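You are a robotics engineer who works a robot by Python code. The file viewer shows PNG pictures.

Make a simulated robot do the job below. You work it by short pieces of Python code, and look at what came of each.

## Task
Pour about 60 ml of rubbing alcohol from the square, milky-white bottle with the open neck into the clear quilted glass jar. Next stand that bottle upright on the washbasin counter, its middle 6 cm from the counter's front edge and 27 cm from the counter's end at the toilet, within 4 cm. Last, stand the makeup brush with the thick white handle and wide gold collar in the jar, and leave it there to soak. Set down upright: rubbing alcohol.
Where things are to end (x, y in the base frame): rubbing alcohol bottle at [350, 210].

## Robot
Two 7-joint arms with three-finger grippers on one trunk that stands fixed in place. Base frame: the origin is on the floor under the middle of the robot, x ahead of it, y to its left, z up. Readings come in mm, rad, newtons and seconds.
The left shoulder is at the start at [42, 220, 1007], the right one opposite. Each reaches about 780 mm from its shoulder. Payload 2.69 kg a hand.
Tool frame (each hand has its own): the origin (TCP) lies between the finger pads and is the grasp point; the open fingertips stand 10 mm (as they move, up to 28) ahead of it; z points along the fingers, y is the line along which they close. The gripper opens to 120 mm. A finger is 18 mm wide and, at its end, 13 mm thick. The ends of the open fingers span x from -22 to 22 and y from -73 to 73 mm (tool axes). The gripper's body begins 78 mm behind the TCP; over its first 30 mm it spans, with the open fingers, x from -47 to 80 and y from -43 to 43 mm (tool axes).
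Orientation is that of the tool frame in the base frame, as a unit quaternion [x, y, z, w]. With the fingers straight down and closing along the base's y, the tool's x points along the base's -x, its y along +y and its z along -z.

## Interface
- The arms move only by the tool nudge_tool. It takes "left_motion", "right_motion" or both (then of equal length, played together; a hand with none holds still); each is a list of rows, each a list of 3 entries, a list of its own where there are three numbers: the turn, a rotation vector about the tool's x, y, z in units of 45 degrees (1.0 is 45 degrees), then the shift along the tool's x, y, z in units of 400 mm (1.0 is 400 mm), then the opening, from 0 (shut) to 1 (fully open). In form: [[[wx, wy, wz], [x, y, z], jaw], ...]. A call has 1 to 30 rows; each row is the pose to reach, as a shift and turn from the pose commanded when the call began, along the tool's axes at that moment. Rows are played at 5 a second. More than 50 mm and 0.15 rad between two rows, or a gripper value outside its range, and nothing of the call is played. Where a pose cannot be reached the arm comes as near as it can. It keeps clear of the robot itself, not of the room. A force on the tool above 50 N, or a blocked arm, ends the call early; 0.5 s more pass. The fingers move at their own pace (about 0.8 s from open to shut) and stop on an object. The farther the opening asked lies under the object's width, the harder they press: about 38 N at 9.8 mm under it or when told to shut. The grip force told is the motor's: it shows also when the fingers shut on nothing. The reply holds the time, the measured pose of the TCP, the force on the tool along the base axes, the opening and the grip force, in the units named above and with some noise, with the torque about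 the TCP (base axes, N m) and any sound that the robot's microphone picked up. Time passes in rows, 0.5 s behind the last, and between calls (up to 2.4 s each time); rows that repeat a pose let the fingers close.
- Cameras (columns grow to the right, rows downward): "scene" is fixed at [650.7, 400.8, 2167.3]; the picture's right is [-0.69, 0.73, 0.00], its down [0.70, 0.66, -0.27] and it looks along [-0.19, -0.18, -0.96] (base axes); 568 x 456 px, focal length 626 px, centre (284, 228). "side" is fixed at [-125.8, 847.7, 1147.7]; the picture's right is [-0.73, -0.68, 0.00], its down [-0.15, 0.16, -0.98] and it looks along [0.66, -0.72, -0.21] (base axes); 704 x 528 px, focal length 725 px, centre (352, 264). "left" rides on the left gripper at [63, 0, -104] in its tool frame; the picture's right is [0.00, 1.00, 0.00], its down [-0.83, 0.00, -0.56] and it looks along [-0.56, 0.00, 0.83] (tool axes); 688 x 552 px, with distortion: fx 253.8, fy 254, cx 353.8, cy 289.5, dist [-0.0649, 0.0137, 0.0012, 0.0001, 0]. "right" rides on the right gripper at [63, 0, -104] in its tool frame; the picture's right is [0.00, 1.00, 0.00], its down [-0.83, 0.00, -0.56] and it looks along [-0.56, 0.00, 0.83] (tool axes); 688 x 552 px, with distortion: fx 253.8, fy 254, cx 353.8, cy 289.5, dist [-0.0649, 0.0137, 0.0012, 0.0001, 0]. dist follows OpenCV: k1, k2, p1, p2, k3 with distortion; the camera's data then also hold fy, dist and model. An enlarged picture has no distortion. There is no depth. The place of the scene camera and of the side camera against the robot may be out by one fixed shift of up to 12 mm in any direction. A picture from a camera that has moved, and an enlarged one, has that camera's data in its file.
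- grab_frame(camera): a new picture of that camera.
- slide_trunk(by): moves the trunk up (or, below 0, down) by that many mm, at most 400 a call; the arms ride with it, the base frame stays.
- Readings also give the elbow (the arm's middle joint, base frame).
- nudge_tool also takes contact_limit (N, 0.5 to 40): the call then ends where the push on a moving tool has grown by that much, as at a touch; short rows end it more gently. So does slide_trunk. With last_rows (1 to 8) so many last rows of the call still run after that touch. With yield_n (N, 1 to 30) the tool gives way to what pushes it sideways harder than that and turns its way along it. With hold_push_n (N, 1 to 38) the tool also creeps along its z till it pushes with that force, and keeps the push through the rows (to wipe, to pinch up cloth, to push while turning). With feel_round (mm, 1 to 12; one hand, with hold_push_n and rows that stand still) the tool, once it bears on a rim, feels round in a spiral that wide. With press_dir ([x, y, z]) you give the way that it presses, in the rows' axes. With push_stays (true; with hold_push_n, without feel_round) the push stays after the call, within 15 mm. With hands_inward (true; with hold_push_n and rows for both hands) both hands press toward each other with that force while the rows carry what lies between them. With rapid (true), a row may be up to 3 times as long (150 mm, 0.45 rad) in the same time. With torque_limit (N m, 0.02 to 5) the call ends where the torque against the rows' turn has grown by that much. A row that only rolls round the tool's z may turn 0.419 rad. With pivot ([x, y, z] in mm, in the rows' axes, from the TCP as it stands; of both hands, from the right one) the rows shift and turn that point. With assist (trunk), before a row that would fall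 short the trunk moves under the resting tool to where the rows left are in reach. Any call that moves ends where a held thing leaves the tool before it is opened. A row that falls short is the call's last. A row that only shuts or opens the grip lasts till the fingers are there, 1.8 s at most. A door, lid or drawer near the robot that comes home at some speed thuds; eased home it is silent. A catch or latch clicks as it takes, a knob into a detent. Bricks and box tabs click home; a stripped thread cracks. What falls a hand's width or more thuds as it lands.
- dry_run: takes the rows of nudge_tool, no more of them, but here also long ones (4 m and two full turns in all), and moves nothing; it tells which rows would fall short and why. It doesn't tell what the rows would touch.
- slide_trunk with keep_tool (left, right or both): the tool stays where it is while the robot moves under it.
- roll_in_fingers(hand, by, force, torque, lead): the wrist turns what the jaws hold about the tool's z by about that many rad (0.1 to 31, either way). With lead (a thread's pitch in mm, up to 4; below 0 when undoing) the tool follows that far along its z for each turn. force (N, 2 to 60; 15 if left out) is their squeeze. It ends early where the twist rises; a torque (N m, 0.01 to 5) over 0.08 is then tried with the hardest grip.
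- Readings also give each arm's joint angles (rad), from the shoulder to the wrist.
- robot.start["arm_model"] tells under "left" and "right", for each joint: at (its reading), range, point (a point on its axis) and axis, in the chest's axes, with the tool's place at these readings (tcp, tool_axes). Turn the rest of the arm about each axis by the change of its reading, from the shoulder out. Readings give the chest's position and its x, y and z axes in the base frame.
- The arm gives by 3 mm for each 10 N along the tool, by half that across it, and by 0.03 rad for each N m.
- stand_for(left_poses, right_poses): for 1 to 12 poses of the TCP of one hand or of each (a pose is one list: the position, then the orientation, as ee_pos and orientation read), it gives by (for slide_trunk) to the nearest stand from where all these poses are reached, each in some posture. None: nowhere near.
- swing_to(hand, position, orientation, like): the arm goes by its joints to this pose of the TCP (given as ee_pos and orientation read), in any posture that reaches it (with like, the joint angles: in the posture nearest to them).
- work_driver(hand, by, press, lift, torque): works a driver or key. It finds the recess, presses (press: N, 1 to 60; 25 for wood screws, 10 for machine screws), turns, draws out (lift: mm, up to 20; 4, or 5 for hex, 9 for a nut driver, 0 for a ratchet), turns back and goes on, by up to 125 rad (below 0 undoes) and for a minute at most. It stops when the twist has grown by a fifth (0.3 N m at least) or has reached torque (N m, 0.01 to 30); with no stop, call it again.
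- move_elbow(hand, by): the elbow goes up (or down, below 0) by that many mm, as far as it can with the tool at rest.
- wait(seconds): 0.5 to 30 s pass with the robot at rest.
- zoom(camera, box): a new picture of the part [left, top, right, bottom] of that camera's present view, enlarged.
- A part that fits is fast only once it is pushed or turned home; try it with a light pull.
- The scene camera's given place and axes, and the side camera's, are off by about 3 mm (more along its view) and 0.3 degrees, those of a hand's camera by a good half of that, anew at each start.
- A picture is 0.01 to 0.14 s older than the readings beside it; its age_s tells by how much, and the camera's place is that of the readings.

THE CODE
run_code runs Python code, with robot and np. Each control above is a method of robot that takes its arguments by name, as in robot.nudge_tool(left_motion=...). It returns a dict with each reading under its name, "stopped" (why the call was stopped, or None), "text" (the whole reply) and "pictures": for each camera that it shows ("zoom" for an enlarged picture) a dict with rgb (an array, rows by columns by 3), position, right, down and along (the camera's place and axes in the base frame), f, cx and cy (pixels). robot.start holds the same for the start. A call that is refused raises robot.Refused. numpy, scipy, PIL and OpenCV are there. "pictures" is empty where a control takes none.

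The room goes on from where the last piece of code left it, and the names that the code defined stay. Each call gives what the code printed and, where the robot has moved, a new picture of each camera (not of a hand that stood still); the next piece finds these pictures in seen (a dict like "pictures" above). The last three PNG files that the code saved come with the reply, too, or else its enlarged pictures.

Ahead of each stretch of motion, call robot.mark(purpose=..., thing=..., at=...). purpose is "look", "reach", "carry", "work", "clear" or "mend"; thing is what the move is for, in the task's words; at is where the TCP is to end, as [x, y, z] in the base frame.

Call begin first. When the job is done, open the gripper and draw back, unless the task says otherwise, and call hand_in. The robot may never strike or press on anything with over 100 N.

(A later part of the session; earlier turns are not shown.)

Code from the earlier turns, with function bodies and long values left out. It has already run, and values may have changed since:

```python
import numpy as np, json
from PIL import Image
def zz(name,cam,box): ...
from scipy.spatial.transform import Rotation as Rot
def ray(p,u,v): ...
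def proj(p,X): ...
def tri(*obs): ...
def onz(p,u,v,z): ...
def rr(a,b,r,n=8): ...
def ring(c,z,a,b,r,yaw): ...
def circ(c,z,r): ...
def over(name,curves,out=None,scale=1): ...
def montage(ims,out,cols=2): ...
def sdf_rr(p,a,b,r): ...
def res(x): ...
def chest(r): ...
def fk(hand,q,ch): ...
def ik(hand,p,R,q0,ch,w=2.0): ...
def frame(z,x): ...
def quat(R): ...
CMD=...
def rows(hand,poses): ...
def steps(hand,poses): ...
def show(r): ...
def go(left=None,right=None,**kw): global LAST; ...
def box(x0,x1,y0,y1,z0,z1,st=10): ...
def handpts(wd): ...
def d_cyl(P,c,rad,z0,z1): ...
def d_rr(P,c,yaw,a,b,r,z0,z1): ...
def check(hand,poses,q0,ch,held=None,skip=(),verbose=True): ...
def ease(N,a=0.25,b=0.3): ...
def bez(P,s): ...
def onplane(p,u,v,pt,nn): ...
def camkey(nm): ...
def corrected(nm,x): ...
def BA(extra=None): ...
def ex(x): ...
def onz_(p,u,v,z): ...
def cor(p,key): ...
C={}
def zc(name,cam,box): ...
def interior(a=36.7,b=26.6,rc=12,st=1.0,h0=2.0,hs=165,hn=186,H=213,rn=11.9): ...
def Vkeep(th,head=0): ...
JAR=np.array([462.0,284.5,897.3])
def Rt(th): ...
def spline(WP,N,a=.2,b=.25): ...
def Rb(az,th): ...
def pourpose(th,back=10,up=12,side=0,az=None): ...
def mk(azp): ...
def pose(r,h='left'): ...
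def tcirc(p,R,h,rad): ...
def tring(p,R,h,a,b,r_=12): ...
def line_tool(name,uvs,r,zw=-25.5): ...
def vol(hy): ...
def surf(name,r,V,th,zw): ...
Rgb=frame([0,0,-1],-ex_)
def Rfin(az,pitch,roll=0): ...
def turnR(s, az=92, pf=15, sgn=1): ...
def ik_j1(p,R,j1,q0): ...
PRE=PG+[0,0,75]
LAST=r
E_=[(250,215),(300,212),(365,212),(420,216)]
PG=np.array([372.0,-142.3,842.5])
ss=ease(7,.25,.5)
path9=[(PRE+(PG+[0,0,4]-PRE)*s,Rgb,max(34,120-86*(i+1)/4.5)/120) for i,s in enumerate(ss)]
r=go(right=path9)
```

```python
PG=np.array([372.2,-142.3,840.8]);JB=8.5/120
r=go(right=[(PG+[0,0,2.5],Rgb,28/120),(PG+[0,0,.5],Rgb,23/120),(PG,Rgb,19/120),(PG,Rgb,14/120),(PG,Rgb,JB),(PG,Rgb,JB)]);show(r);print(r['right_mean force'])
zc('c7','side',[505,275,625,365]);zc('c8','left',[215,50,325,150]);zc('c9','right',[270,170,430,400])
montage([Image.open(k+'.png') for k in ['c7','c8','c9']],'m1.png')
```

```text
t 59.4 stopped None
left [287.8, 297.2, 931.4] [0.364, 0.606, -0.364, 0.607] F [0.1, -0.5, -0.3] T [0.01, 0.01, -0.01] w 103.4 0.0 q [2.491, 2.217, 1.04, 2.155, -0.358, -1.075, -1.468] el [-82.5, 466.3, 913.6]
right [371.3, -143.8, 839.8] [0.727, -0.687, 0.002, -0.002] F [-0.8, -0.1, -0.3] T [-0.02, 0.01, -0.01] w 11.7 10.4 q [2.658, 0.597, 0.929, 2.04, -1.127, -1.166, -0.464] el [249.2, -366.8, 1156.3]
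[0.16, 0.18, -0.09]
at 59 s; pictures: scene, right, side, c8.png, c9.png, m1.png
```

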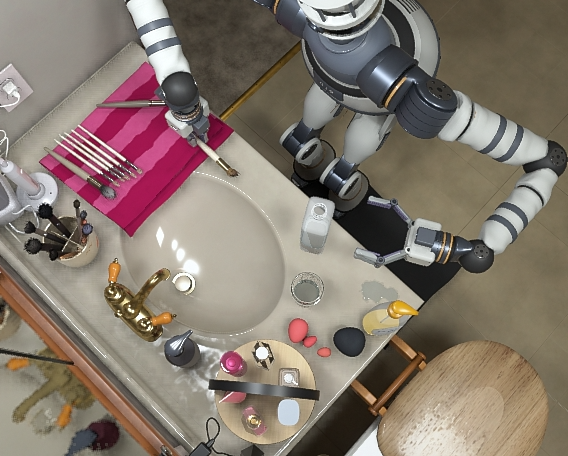

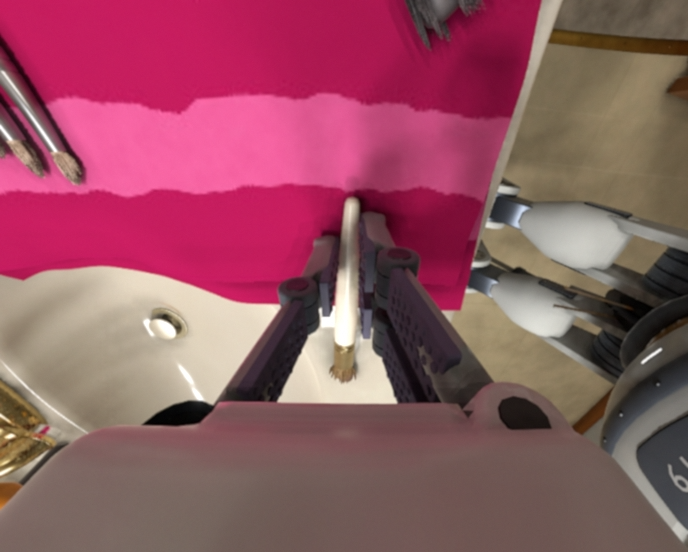

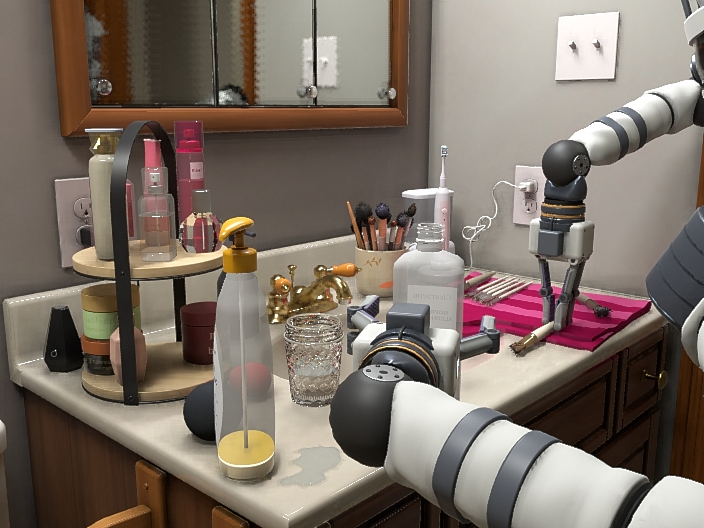

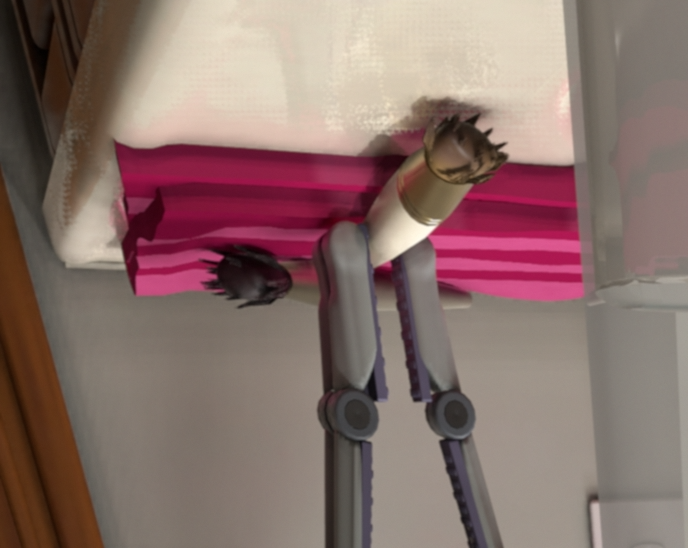

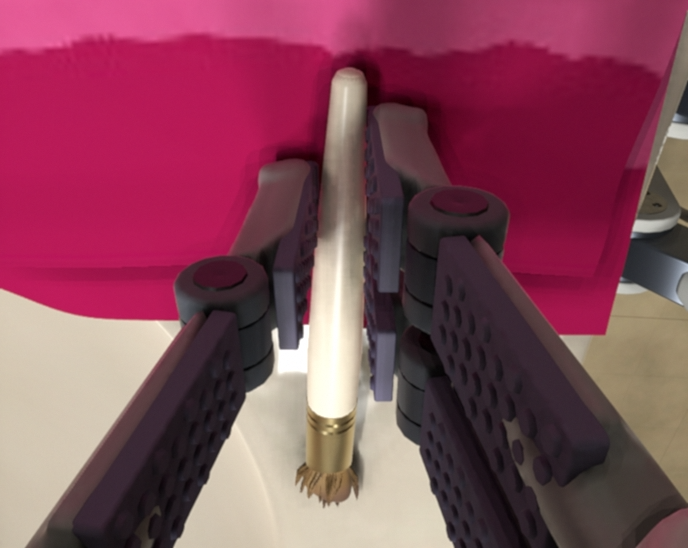

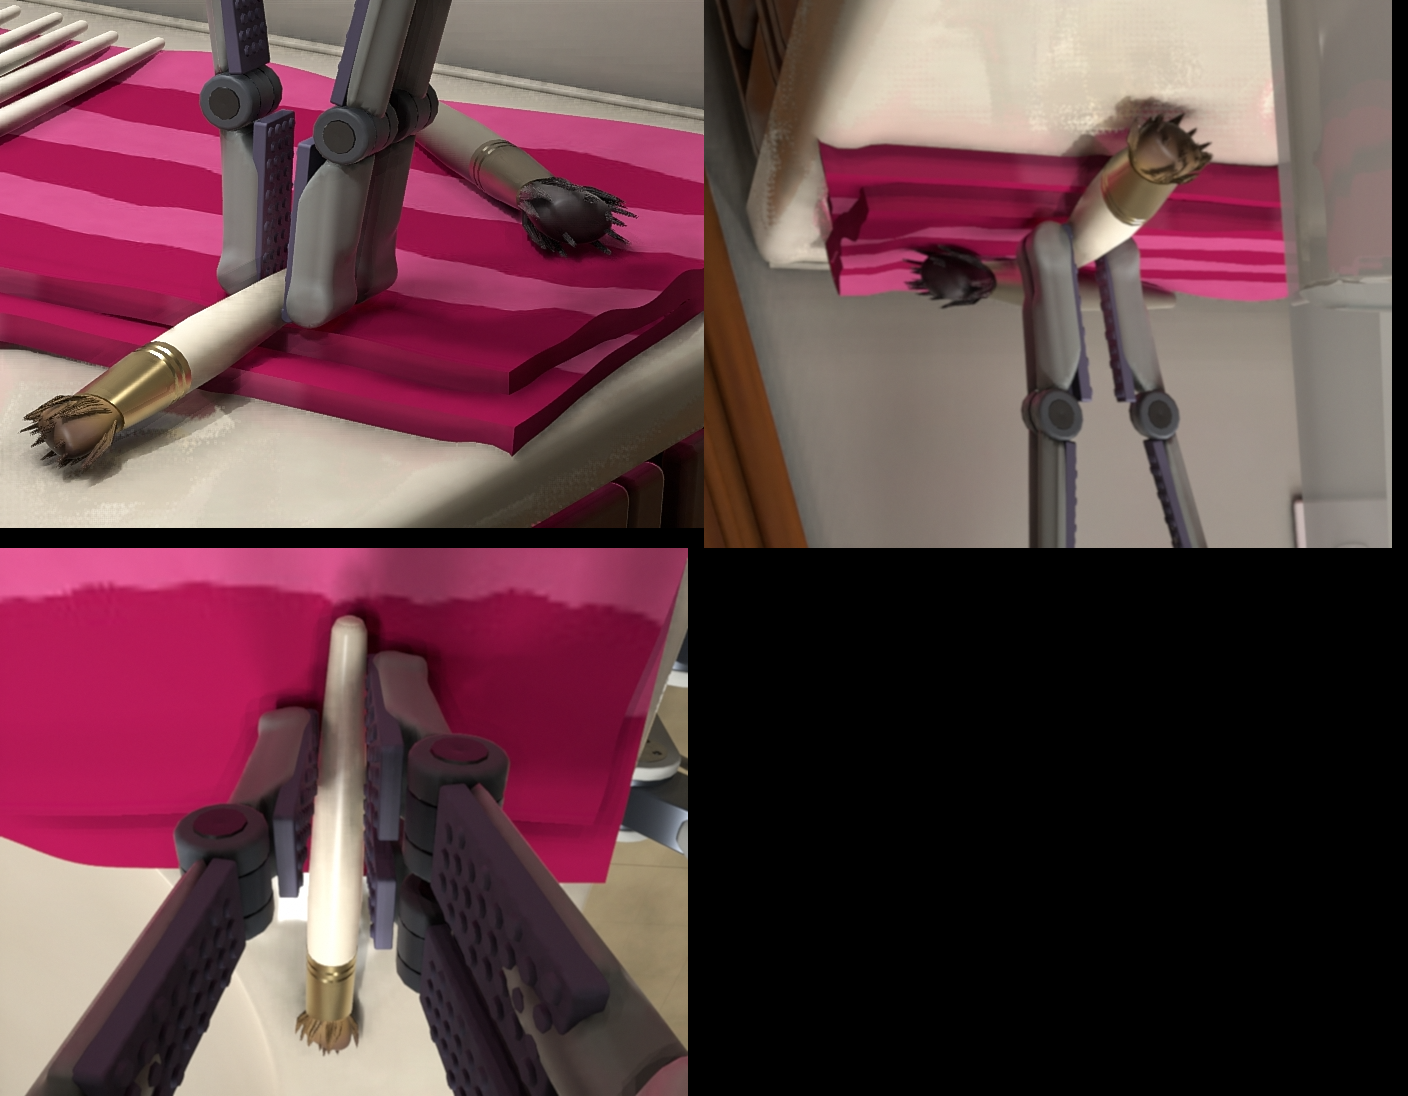

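```python
p,R=pose(LAST,'right')
c0,e0=tri((C['c7'],168,365),(C['c8'],421,198),(C['c9'],331,412));c1,e1=tri((C['c7'],103,411),(C['c8'],450,157),(C['c9'],329,462))
tp=onz(C['c9'],348,80,820.3)-[2.3,0,0]
print(c0,e0,c1,e1,tp)
T_tip=(tp-p)@R;T_c0=(c0-p)@R;T_c1=(c1-p)@R;T_d=(T_c1-T_tip)/np.linalg.norm(T_c1-T_tip);T_end=T_c1+T_d*24
print(T_tip,T_c0,T_c1,T_d,T_end)
def brushpts(T_tip,T_d):
    o=[];u=np.cross(T_d,[0,1,0]);u/=np.linalg.norm(u);v=np.cross(T_d,u)
    for s,rad in [(0,4),(30,7),(55,8.7),(80,8.9),(100,8.2),(132,8),(142,12),(152,12)]:
        for t in np.linspace(0,2*np.pi,10)[:-1]:o.append(T_tip+s*T_d+rad*(np.cos(t)*u+np.sin(t)*v))
    return np.array(o)
HB=brushpts(T_tip,T_d)
AZB=92;PF=11
RF=Rfin(AZB,PF);print('brush dir',RF@T_d,'lean',np.degrees(np.arccos(-(RF@T_d)[2])))
def tcp_for(endpos,R): return np.array(endpos)-R@T_end
ABOVE=tcp_for(JAR+[0,-2,22],RF);print(ABOVE,tcp_for([JAR[0],JAR[1]-8,809],RF))
pg=CMD['right'][0]
WP=[[*pg,0],[*(pg+[0,1,25]),0],[*(pg+[6,16,80]),.08*300],[*(pg+[30,90,155]),.36*300],[440,75,1040,.68*300],[ABOVE[0]-2,ABOVE[1]-80,ABOVE[2]+18,.95*300],[*ABOVE,300]]
S=spline(WP,30,.15,.2)
path10=[(s[:3],turnR(s[3]/300,AZB,PF,-1),JB) for s in S];print(steps('right',path10))
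q=check('right',path10,LAST['right_joint angles'],chest(LAST),held=HB)
print(robot.dry_run(right_motion=rows('right',path10))['text'])
print(robot.dry_run(right_motion=rows('right',path10[1::2]+[(tcp_for([JAR[0],JAR[1]-8,z],RF),RF,JB) for z in [870,840,808]]))['text'])
```

```text
[372.  -73.9 813.2] [1.7, 2.2, 3.9] [372.5 -44.1 808. ] [1.5, 2.0, 3.0] [ 373.7 -174.6  820.3]
[30.88 -0.54 19.51] [-69.75  -4.5   26.61] [-99.48  -6.65  31.82] [-0.99 -0.05  0.09] [-123.35   -7.77   34.08]
brush dir [-0.04 -0.1  -0.99] lean 6.206236530792904
[ 470.11  272.86 1046.88] [470.11 266.86 936.58]
[22.26  0.17]
0 [ 372. -142.  848.] [ 2.67  0.59  0.94  2.02 -1.11 -1.19 -0.48] e0.0 [ 246. -364. 1157.] {'counter': (0, 152), 'wall': (196, 6)}
1 [ 372. -142.  861.] [ 2.69  0.59  0.96  2.01 -1.07 -1.22 -0.49] e0.0 [ 242. -365. 1162.] {'counter': (14, 166), 'wall': (197, 5)}
2 [ 373. -139.  880.] [ 2.72  0.6   0.98  1.99 -1.03 -1.25 -0.49] e0.0 [ 237. -365. 1168.] {'counter': (34, 184), 'wall': (198, 5)}
3 [ 375. -134.  900.] [ 2.75  0.61  1.    1.95 -0.97 -1.27 -0.44] e0.0 [ 231. -368. 1173.] {'wall': (198, 2)}
4 [ 378. -127.  919.] [ 2.78  0.62  1.02  1.92 -0.91 -1.28 -0.36] e0.0 [ 225. -369. 1178.] {'wall': (196, 1)}
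5 [ 381. -118.  936.] [ 2.8   0.62  1.02  1.87 -0.85 -1.27 -0.26] e0.0 [ 222. -369. 1181.] {'wall': (197, 1)}
6 [ 385. -107.  951.] [ 2.81  0.61  1.03  1.83 -0.78 -1.25 -0.15] e0.0 [ 220. -368. 1185.] {'wall': (202, 2)}
7 [389. -94. 964.] [ 2.82  0.6   1.03  1.8  -0.72 -1.23 -0.04] e0.0 [ 219. -366. 1187.] {'wall': (210, 4)}
8 [393. -81. 976.] [ 2.83  0.59  1.03  1.76 -0.65 -1.2   0.08] e0.0 [ 219. -363. 1189.] {'wall': (222, 7)}
9 [398. -67. 987.] [ 2.83  0.58  1.02  1.73 -0.59 -1.16  0.2 ] e0.0 [ 220. -359. 1191.] {'wall': (234, 11)}
10 [402. -52. 996.] [ 2.83  0.56  1.02  1.7  -0.52 -1.12  0.32] e0.0 [ 222. -355. 1193.] {'wall': (243, 15)}
11 [ 407.  -36. 1004.] [ 2.82  0.54  1.01  1.66 -0.46 -1.08  0.44] e0.0 [ 225. -349. 1194.] {'wall': (256, 21)}
12 [ 413.  -19. 1012.] [ 2.81  0.51  1.01  1.63 -0.39 -1.04  0.54] e0.0 [ 229. -342. 1194.] {'wall': (270, 28)}
13 [ 418.   -1. 1018.] [ 2.79  0.48  1.01  1.6  -0.33 -1.    0.65] e0.0 [ 234. -334. 1194.] {'wall': (287, 36)}
14 [ 424.   17. 1024.] [ 2.78  0.45  1.01  1.57 -0.26 -0.96  0.75] e0.0 [ 239. -326. 1193.] {'wall': (299, 44)}
15 [ 429.   35. 1029.] [ 2.76  0.42  1.01  1.54 -0.2  -0.92  0.84] e0.0 [ 245. -317. 1192.] {}
16 [ 434.   54. 1034.] [ 2.74  0.39  1.02  1.51 -0.13 -0.88  0.93] e0.0 [ 252. -308. 1189.] {}
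17 [ 439.   72. 1039.] [ 2.71  0.35  1.02  1.48 -0.06 -0.84  1.02] e0.0 [ 258. -299. 1186.] {}
18 [ 444.   90. 1044.] [ 2.68  0.32  1.03  1.45  0.01 -0.8   1.11] e0.0 [ 265. -289. 1182.] {}
19 [ 450.  107. 1049.] [ 2.65  0.29  1.04  1.42  0.09 -0.77  1.2 ] e0.0 [ 271. -281. 1176.] {}
20 [ 455.  125. 1054.] [ 2.62  0.26  1.06  1.38  0.16 -0.74  1.29] e0.0 [ 278. -271. 1169.] {}
21 [ 460.  142. 1059.] [ 2.58  0.22  1.07  1.34  0.24 -0.71  1.37] e0.0 [ 285. -261. 1162.] {}
22 [ 464.  161. 1062.] [ 2.54  0.18  1.09  1.3   0.3  -0.68  1.45] e0.0 [ 292. -248. 1153.] {}
23 [ 467.  182. 1065.] [ 2.51  0.13  1.11  1.24  0.36 -0.66  1.51] e0.0 [ 298. -233. 1145.] {}
24 [ 469.  204. 1064.] [ 2.47  0.07  1.13  1.19  0.4  -0.65  1.55] e0.0 [ 302. -215. 1138.] {}
25 [ 469.  225. 1061.] [ 2.44  0.01  1.14  1.13  0.42 -0.63  1.58] e0.0 [ 306. -198. 1129.] {'jar': (38, 215)}
26 [ 470.  244. 1056.] [ 2.41 -0.05  1.15  1.07  0.44 -0.62  1.6 ] e0.0 [ 308. -181. 1121.] {'jar': (33, 197)}
27 [ 470.  258. 1052.] [ 2.39 -0.09  1.15  1.02  0.45 -0.62  1.61] e0.0 [ 308. -168. 1114.] {'jar': (28, 184)}
28 [ 470.  268. 1049.] [ 2.37 -0.13  1.15  0.98  0.45 -0.62  1.62] e0.0 [ 308. -158. 1109.] {'jar': (25, 175)}
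29 [ 470.  273. 1047.] [ 2.37 -0.15  1.15  0.95  0.45 -0.63  1.62] e0.0 [ 308. -153. 1106.] {'jar': (24, 170)}
right hand would fall short: row 28 (row 28: the arm would meet the robot's body; short by 14.0 mm and 5.864 rad; another posture of the arm reaches the last pose; with assist the robot looks for a place from which the rows are in reach)
right hand would fall short: row 14 (row 14: the arm is stretched; short by 32.0 mm and 5.777 rad; another posture of the arm reaches the last pose; with assist the robot looks for a place from which the rows are in reach)
at 59 s; pictures: scene, side
```

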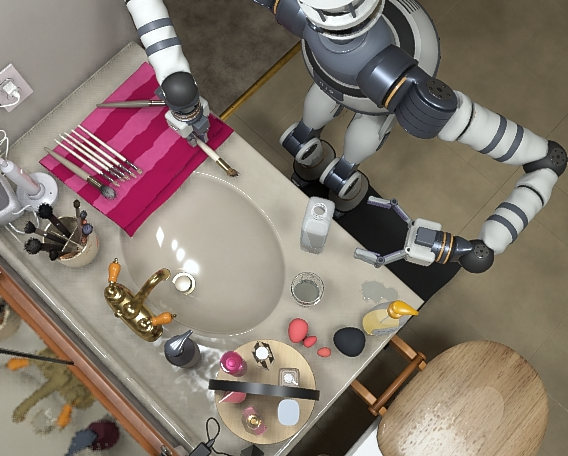

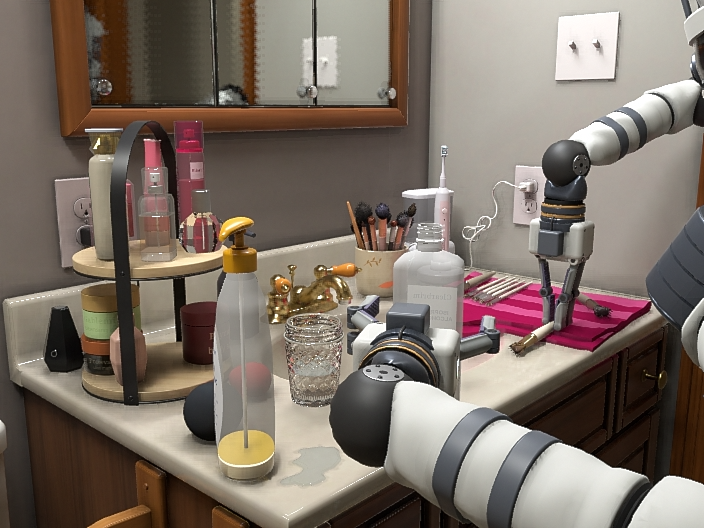

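```python
def rows(hand,poses):
    p0,R0=CMD[hand];out=[];prev=np.zeros(3)
    for p,R,j in poses:
        v=Rot.from_matrix(R0.T@R).as_rotvec();m=np.linalg.norm(v)
        if m>1e-6:
            alt=v*(1-2*np.pi/m)
            if np.linalg.norm(alt-prev)<np.linalg.norm(v-prev):v=alt
        prev=v
        out.append([(v/(np.pi/4)).tolist(),(R0.T@(np.array(p)-p0)/400).tolist(),float(j)])
    return out
AZB=91;PF=19
RF=Rfin(AZB,PF);print('brush dir',RF@T_d,'lean',np.degrees(np.arccos(-(RF@T_d)[2])))
ABOVE=tcp_for(JAR+[0,-2,20],RF);print(ABOVE,tcp_for([JAR[0],JAR[1]-8,809],RF))
WP=[pg,pg+[0,1,25],pg+[6,18,80],pg+[30,92,150],[440,75,1040],[ABOVE[0]-2,ABOVE[1]-70,ABOVE[2]+20],ABOVE]
S=spline(WP,30,.12,.22)
sr=np.r_[0,0,ease(28,.1,.14)]
path10=[(s,turnR(k,AZB,PF,-1) if k>0 else Rgb,JB) for s,k in zip(S,sr)];print(steps('right',path10))
q=check('right',path10[::2]+[path10[-1]],LAST['right_joint angles'],chest(LAST),held=HB)
down=[(tcp_for([JAR[0],JAR[1]-y,z],RF),RF,JB) for y,z in [(2,890),(5,860),(7,830),(8,808)]]
check('right',down,q,chest(LAST),skip=['wall'])
print(robot.dry_run(right_motion=rows('right',path10))['text'])
print(robot.dry_run(right_motion=rows('right',path10[1::2]+down))['text'])
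```

```text
brush dir [-0.04 -0.24 -0.97] lean 13.858834430432221
[ 469.63  290.57 1045.02] [469.63 284.57 936.72]
[20.72  0.13]
0 [ 372. -142.  848.] [ 2.67  0.59  0.94  2.02 -1.11 -1.19 -0.47] e0.0 [ 246. -364. 1157.] {'counter': (0, 152), 'wall': (196, 6)}
1 [ 373. -139.  880.] [ 2.72  0.6   0.98  1.99 -1.03 -1.25 -0.47] e0.0 [ 236. -367. 1168.] {'counter': (35, 184), 'wall': (198, 3)}
2 [ 378. -125.  918.] [ 2.78  0.61  1.01  1.92 -0.91 -1.27 -0.33] e0.0 [ 226. -368. 1179.] {'wall': (197, 2)}
3 [ 386. -102.  951.] [ 2.81  0.58  1.03  1.82 -0.79 -1.26 -0.14] e0.0 [ 223. -359. 1189.] {'wall': (210, 11)}
4 [396. -71. 977.] [ 2.82  0.52  1.04  1.72 -0.68 -1.23  0.05] e0.0 [ 225. -344. 1197.] {'wall': (236, 26)}
5 [406. -37. 998.] [ 2.82  0.45  1.05  1.62 -0.57 -1.19  0.25] e0.0 [ 231. -325. 1203.] {}
6 [ 418.   -1. 1015.] [ 2.81  0.37  1.05  1.52 -0.46 -1.15  0.45] e0.0 [ 238. -304. 1205.] {}
7 [ 430.   36. 1029.] [ 2.79  0.29  1.05  1.42 -0.36 -1.09  0.64] e0.0 [ 246. -281. 1205.] {}
8 [ 440.   75. 1040.] [ 2.76  0.21  1.04  1.32 -0.25 -1.04  0.84] e0.0 [ 255. -258. 1202.] {}
9 [ 449.  114. 1050.] [ 2.72  0.12  1.04  1.22 -0.15 -0.99  1.03] e0.0 [ 263. -233. 1196.] {}
10 [ 458.  154. 1058.] [ 2.68  0.03  1.04  1.1  -0.04 -0.95  1.23] e0.0 [ 271. -206. 1186.] {}
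11 [ 465.  194. 1064.] [ 2.63 -0.06  1.05  0.99  0.05 -0.9   1.42] e0.0 [ 278. -178. 1172.] {}
12 [ 468.  234. 1064.] [ 2.57 -0.16  1.05  0.88  0.15 -0.85  1.6 ] e0.0 [ 283. -151. 1155.] {}
13 [ 469.  267. 1055.] [ 2.5  -0.23  1.06  0.83  0.23 -0.77  1.76] e0.0 [ 288. -132. 1135.] {'jar': (30, 203)}
14 [ 470.  287. 1047.] [ 2.44 -0.26  1.08  0.8   0.3  -0.72  1.85] e0.0 [ 292. -121. 1119.] {'jar': (22, 179)}
15 [ 470.  291. 1045.] [ 2.43 -0.27  1.08  0.79  0.31 -0.71  1.87] e0.0 [ 293. -119. 1116.] {'jar': (20, 174)}
0 [ 470.  291. 1018.] [ 2.38 -0.25  1.09  0.85  0.31 -0.65  1.81] e0.0 [ 299. -124. 1105.] {'bottle': (37, 78)}
1 [470. 288. 988.] [ 2.32 -0.23  1.1   0.91  0.3  -0.6   1.74] e0.0 [ 307. -131. 1091.] {'bottle': (34, 63)}
2 [470. 286. 958.] [ 2.26 -0.21  1.1   0.94  0.29 -0.56  1.68] e0.0 [ 313. -136. 1075.] {'jar': (35, 108), 'bottle': (33, 54)}
3 [470. 285. 936.] [ 2.21 -0.2   1.11  0.95  0.28 -0.54  1.63] e0.0 [ 316. -137. 1061.] {'jar': (13, 94), 'bottle': (33, 51)}
every row is in reach
every row is in reach
at 59 s; pictures: scene, side
```

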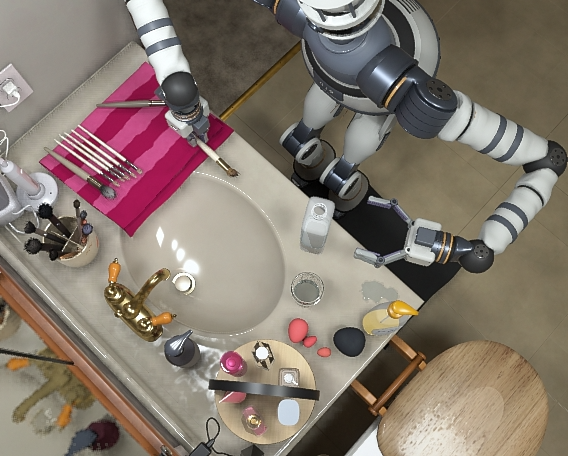

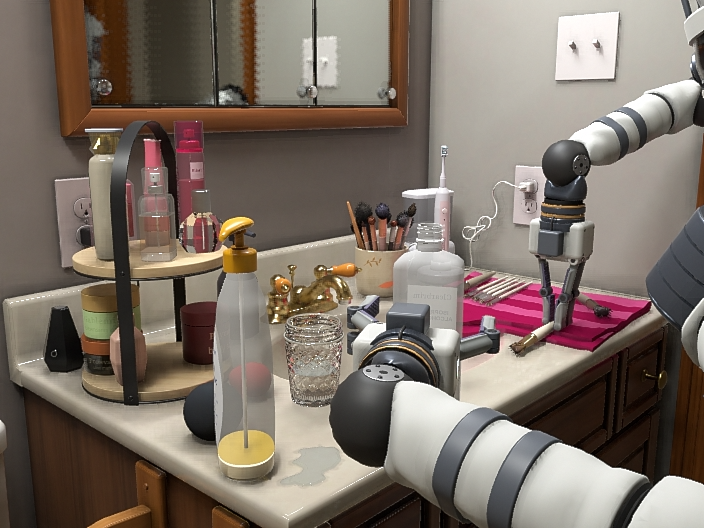

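```python
robot.mark(purpose='carry',thing='makeup brush with the thick white handle and gold collar',at=down[-1][0].round().tolist())
r=go(right=path10);show(r)
zc('e1','side',[235,165,395,345]);zc('e2','scene',[265,235,355,320]);zc('e3','right',[250,170,450,420]);zc('e4','left',[470,100,688,400])
montage([Image.open(k+'.png') for k in ['e1','e2','e3','e4']],'m1.png')
```

```text
t 65.9 stopped None
left [287.8, 297.3, 931.4] [0.364, 0.606, -0.364, 0.607] F [-0.3, -1.2, 0.4] T [0.04, -0.02, -0.01] w 103.4 0.1 q [2.491, 2.215, 1.023, 2.15, -0.363, -1.073, -1.477] el [-82.2, 463.8, 915.8]
right [469.7, 290.3, 1044.6] [0.568, 0.582, 0.408, -0.415] F [-0.1, -0.2, -1.1] T [-0.04, 0.02, -0.01] w 11.7 10.5 q [2.391, -0.257, 1.127, 0.799, 0.237, -0.693, 1.883] el [295.2, -122.2, 1113.8]
at 66 s; pictures: scene, right, side, e3.png, e4.png, m1.png
```

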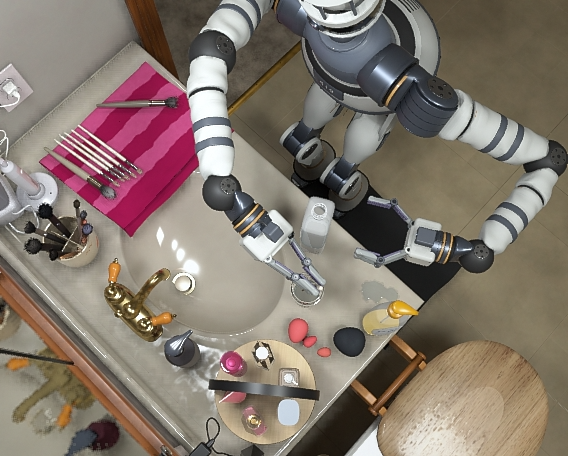

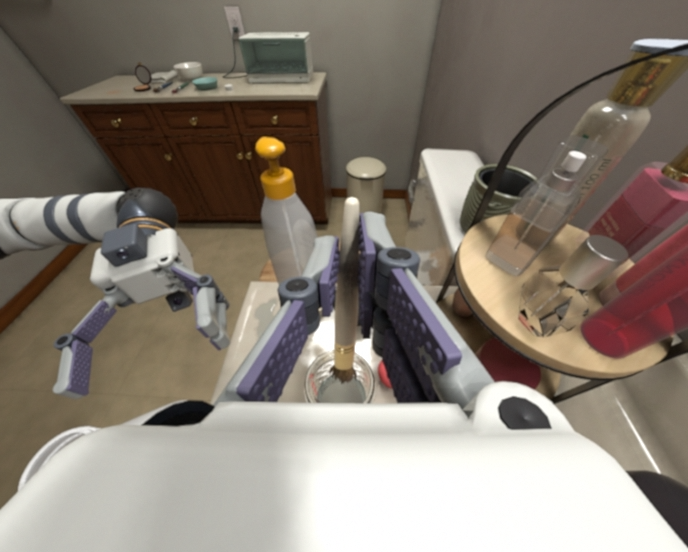

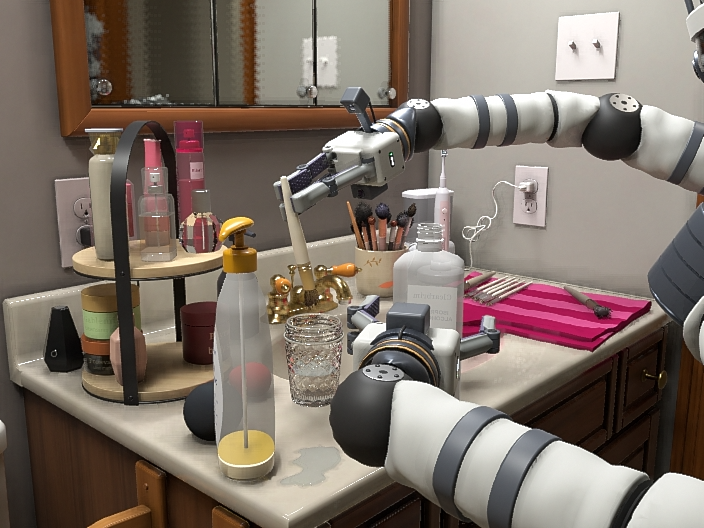

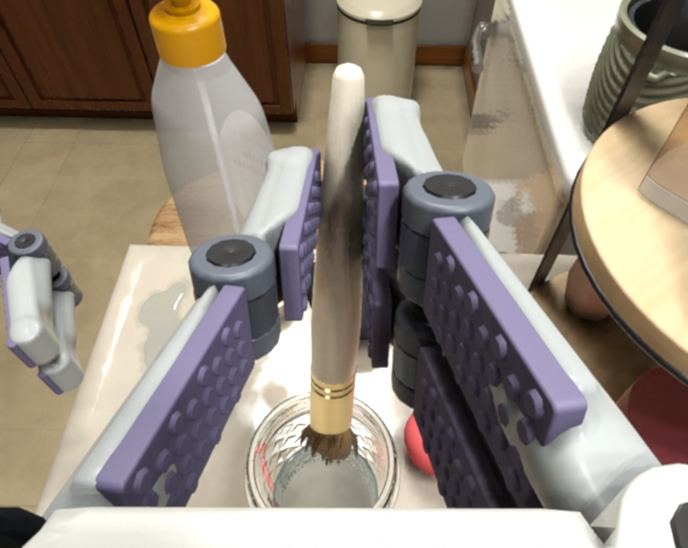

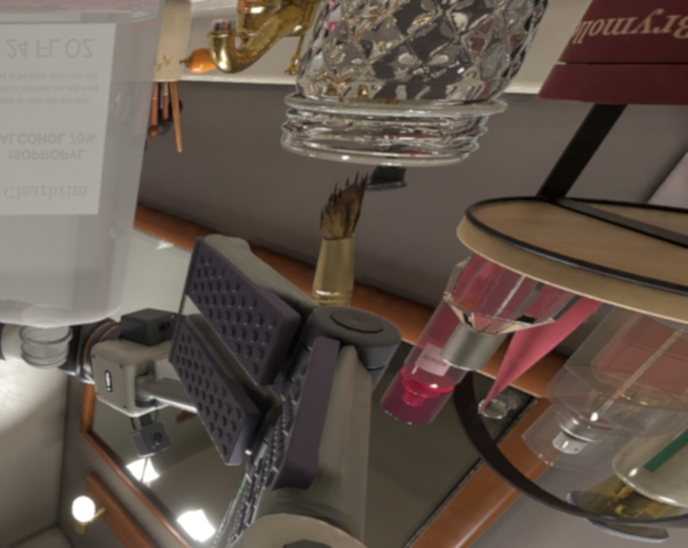

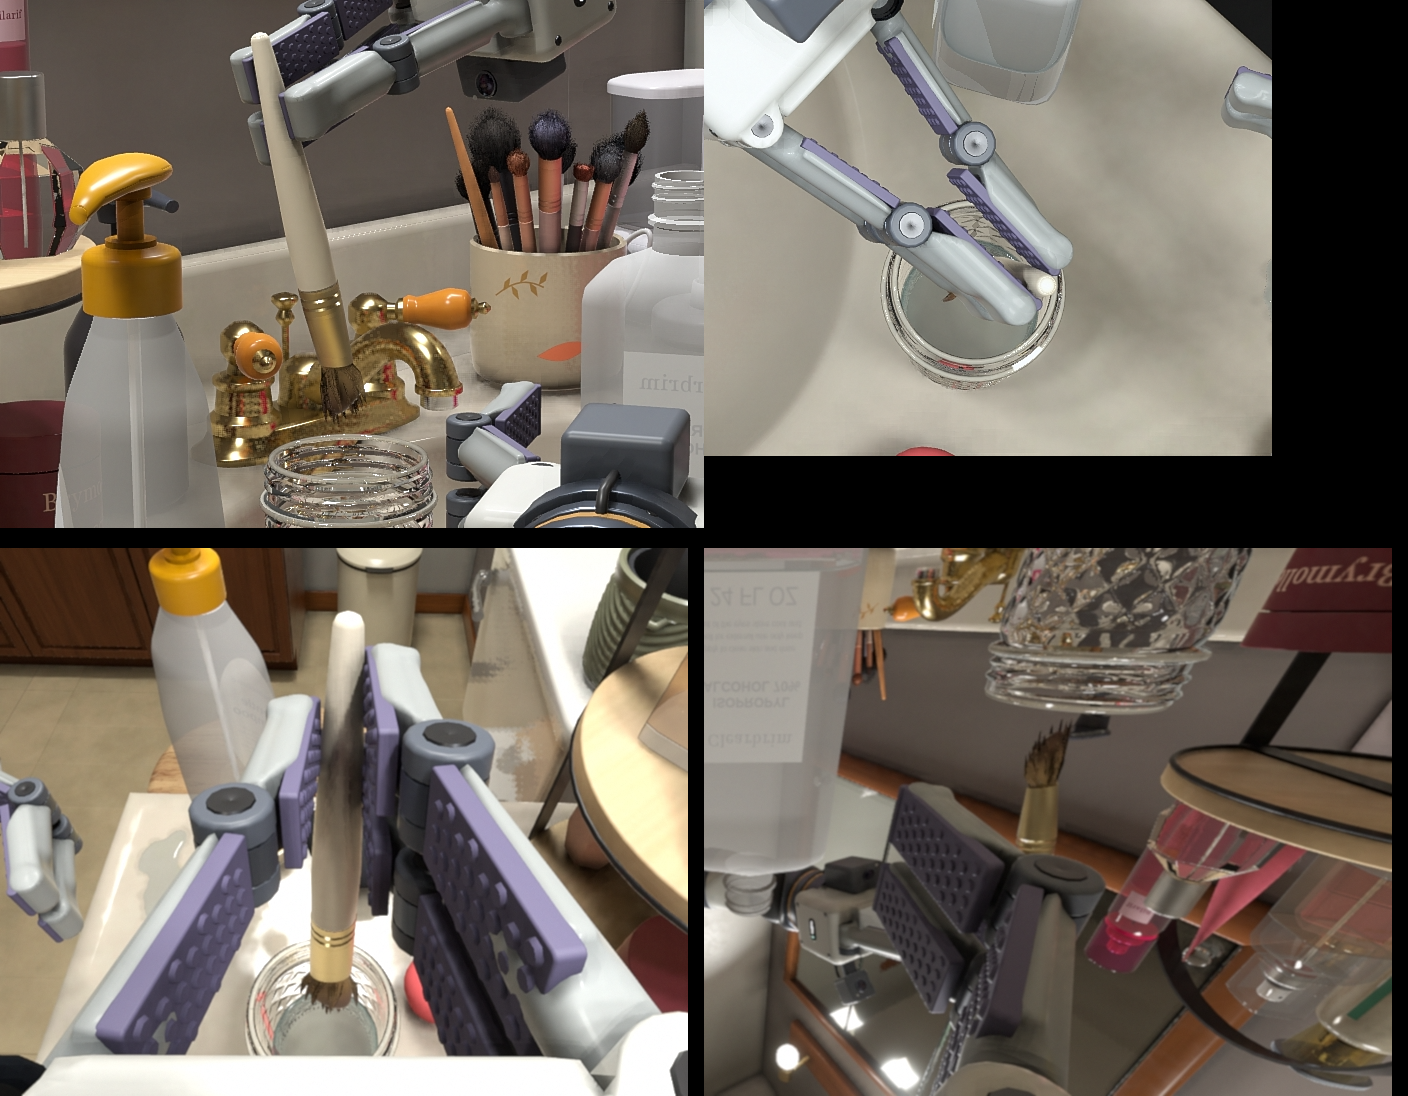

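```python
e_,ee=tri((C['e1'],345,410),(C['e4'],349,188));c1,e1=tri((C['e1'],336,364),(C['e4'],338,238),(C['e3'],331,424));tp,e2=tri((C['e1'],260,40),(C['e2'],342,285),(C['e3'],348,76))
print('end',e_,ee,'c1',c1,e1,'tip',tp,e2)
p,R=pose(LAST,'right');print('model',p+R@T_end,p+R@T_c1,p+R@T_tip)
montage([over(C[k],[circ(JAR,JAR[2],31),np.array([p+R@T_tip,p+R@T_end])]) for k in ['e1','e2','e3','e4']],'m1.png')
```

```text
end [466.7 281.5 916. ] [0.9, 0.9] c1 [463.  288.  936.8] [0.7, 0.4, 0.5] tip [ 469.2  318.6 1066.3] [0.9, 1.2, 1.5]
model [462.54 282.6  916.83] [463.45 288.19 940.15] [ 468.45  318.71 1067.54]
at 66 s; pictures: m1.png
```

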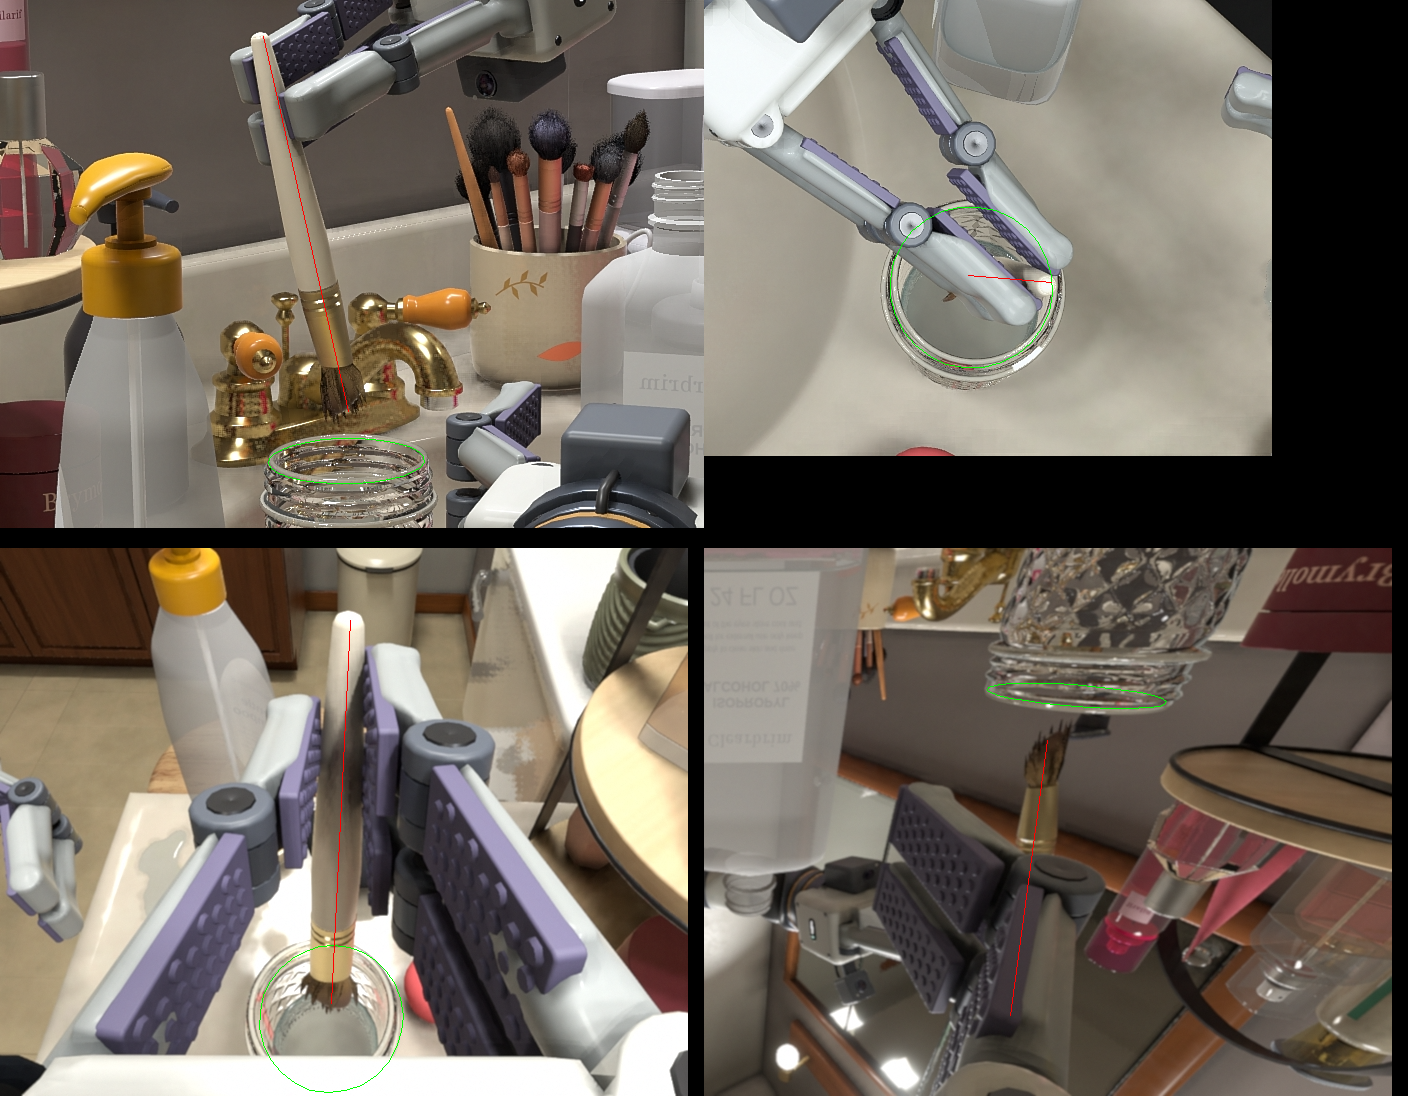

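```python
z0=JAR[2]+20
pth=[(tcp_for([JAR[0]-1.0*s,JAR[1]-2-5*s**1.3,z0+(819-z0)*s],RF),RF,JB) for s in ease(10,.25,.45)]
r=go(right=pth);show(r)
r=go(right=[(tcp_for([JAR[0]-1,JAR[1]-7,z],RF),RF,JB) for z in [816,814,812,810,808.5,807]],contact_limit=2);show(r)
p,R=pose(r,'right');print('end',p+R@T_end)
zc('f1','side',[235,260,395,420]);zc('f2','scene',[265,235,355,320]);zc('f3','right',[250,170,450,420]);zc('f4','left',[470,0,688,300])
montage([Image.open(k+'.png') for k in ['f1','f2','f3','f4']],'m1.png')
```

```text
t 68.1 stopped None
left [287.8, 297.9, 930.7] [0.364, 0.606, -0.364, 0.606] F [0.7, 0.4, 0.1] T [-0.02, -0.04, -0.02] w 103.4 0.0 q [2.48, 2.213, 1.059, 2.161, -0.344, -1.072, -1.47] el [-82.8, 467.8, 916.8]
right [469.1, 286.4, 946.4] [0.57, 0.582, 0.405, -0.414] F [-0.3, 0.2, -0.4] T [0.01, -0.03, -0.02] w 11.7 10.6 q [2.238, -0.195, 1.138, 0.962, 0.225, -0.541, 1.696] el [317.7, -140.3, 1064.1]
t 69.1 stopped stopped in row 2 (right hand): the force on the tool changed by as much as was asked; the commanded pose now lies on the row's line, as far along as the tool got
left [287.7, 297.9, 930.9] [0.364, 0.606, -0.363, 0.607] F [0.3, 0.2, 0.2] T [0.01, 0.0, -0.02] w 103.4 0.1 q [2.48, 2.213, 1.059, 2.161, -0.344, -1.072, -1.47] el [-82.8, 467.8, 916.8]
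right [469.7, 285.6, 946.4] [0.57, 0.582, 0.405, -0.415] F [-0.5, -0.2, 0.1] T [-0.04, 0.01, 0.0] w 11.7 10.2 q [2.236, -0.195, 1.136, 0.963, 0.225, -0.539, 1.693] el [317.7, -140.3, 1064.1]
end [461.89 277.24 818.71]
at 69 s; pictures: scene, right, side, f3.png, f4.png, m1.png
```

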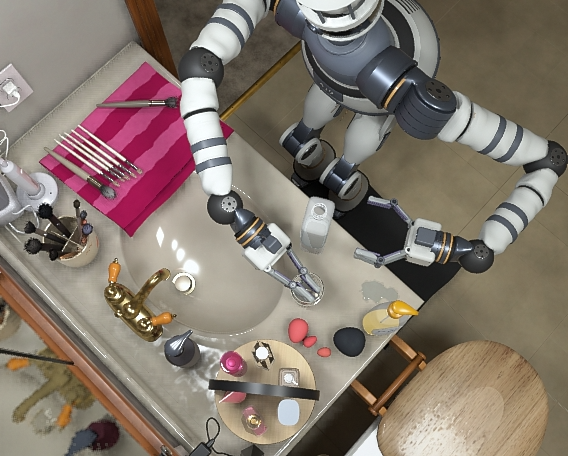

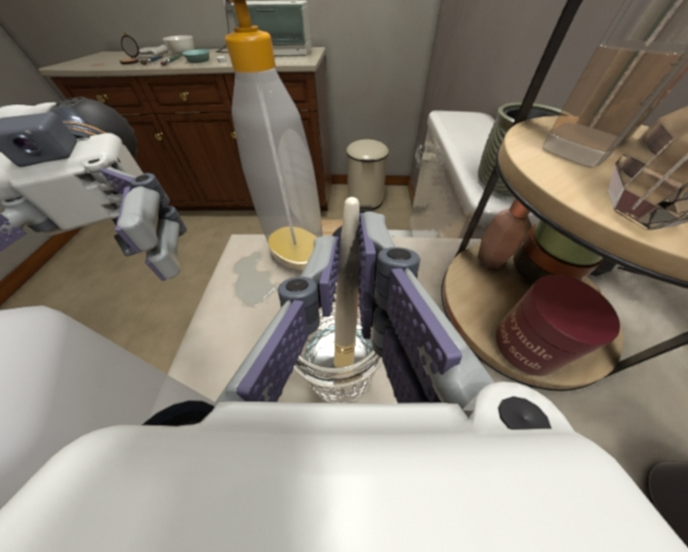

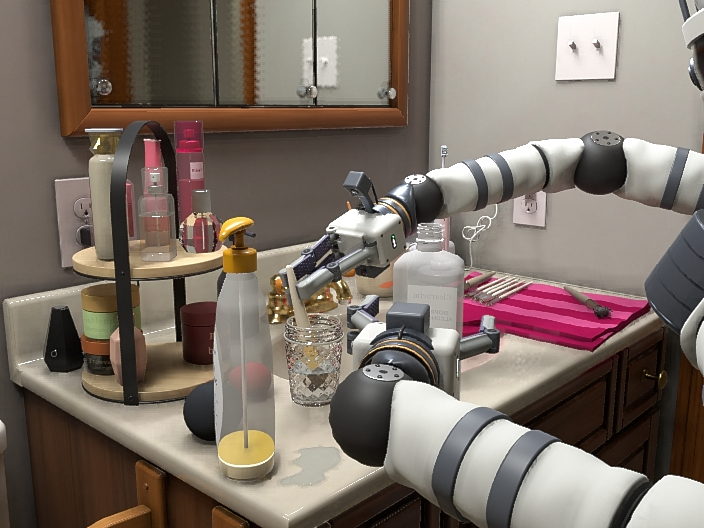

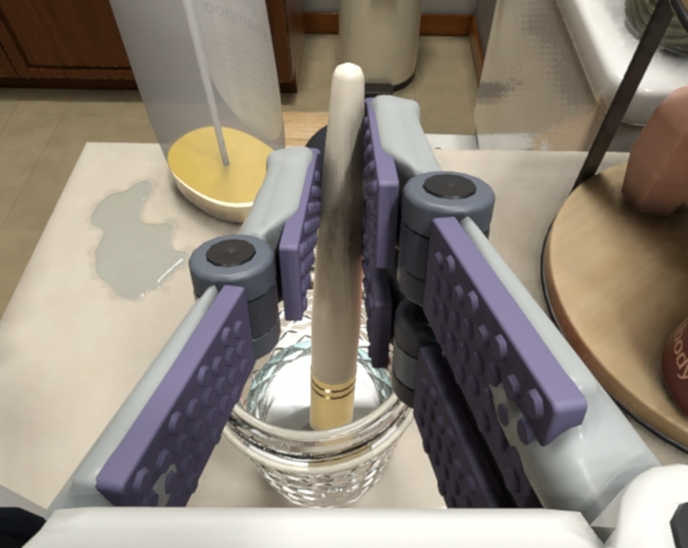

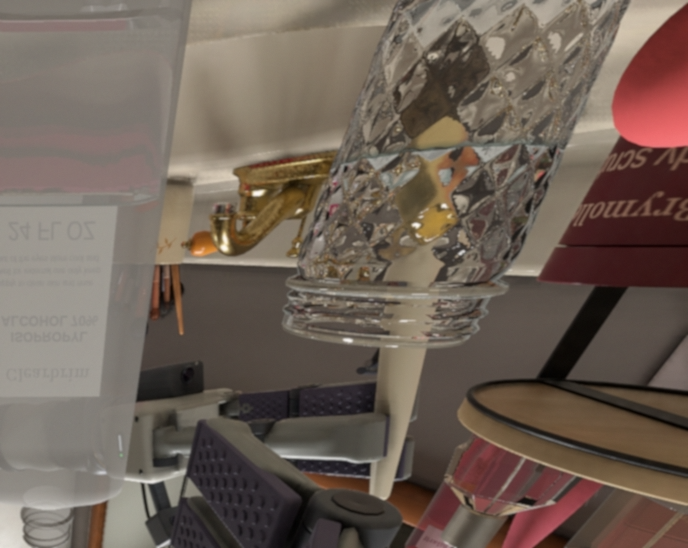

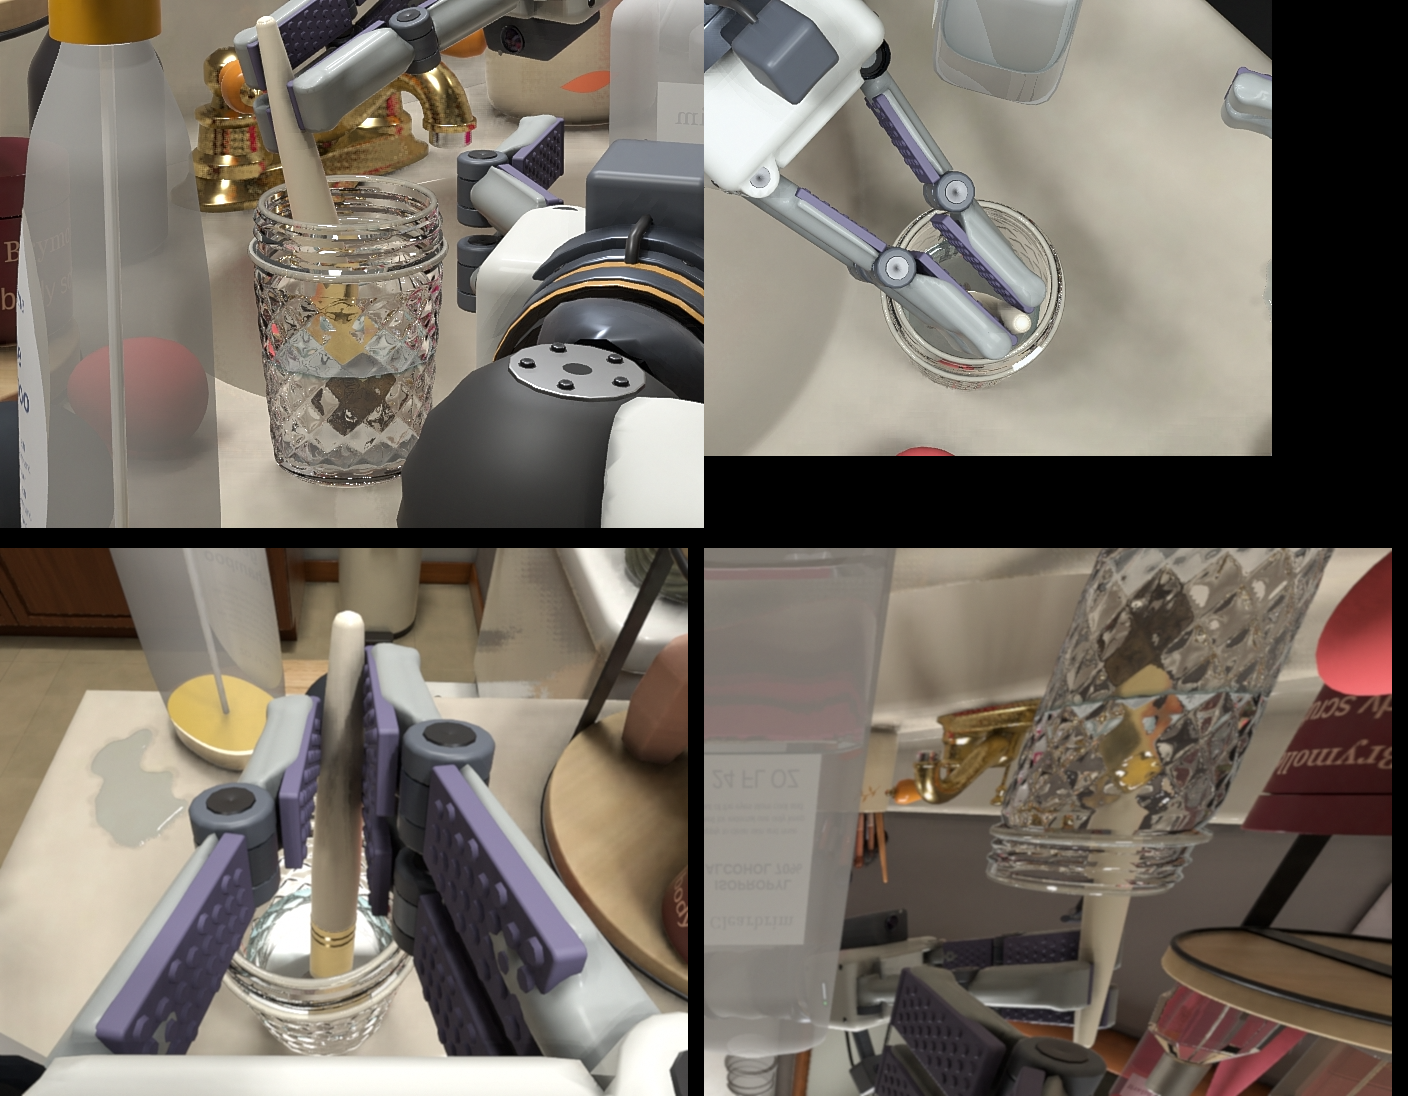

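```python
pc,Rc=CMD['right']
r=go(right=[(pc+[-.3,0,-d],Rc,JB) for d in [2,4,6,7.5,9,10.5]],contact_limit=3.5);show(r)
p,R=pose(r,'right');print('end',p+R@T_end)
zc('f1','side',[235,260,395,420]);zc('f2','scene',[265,235,355,320]);zc('f3','right',[250,170,450,420]);zc('f4','left',[470,0,688,300])
montage([Image.open(k+'.png') for k in ['f1','f2','f3','f4']],'m1.png')
```

```text
t 70.2 stopped stopped in row 3 (right hand): the force on the tool changed by as much as was asked; the commanded pose now lies on the row's line, as far along as the tool got
left [287.7, 297.8, 930.9] [0.364, 0.606, -0.364, 0.607] F [-0.7, 0.5, 0.8] T [0.02, -0.01, 0.01] w 103.4 0.1 q [2.48, 2.213, 1.059, 2.161, -0.344, -1.072, -1.47] el [-82.8, 467.8, 916.8]
right [469.5, 285.6, 946.2] [0.57, 0.582, 0.405, -0.415] F [0.0, 1.1, 0.3] T [-0.01, 0.01, 0.01] w 11.7 9.8 q [2.236, -0.194, 1.136, 0.965, 0.227, -0.538, 1.691] el [317.7, -140.3, 1064.1]
end [461.69 277.24 818.51]
at 70 s; pictures: scene, side, f3.png, f4.png, m1.png
```

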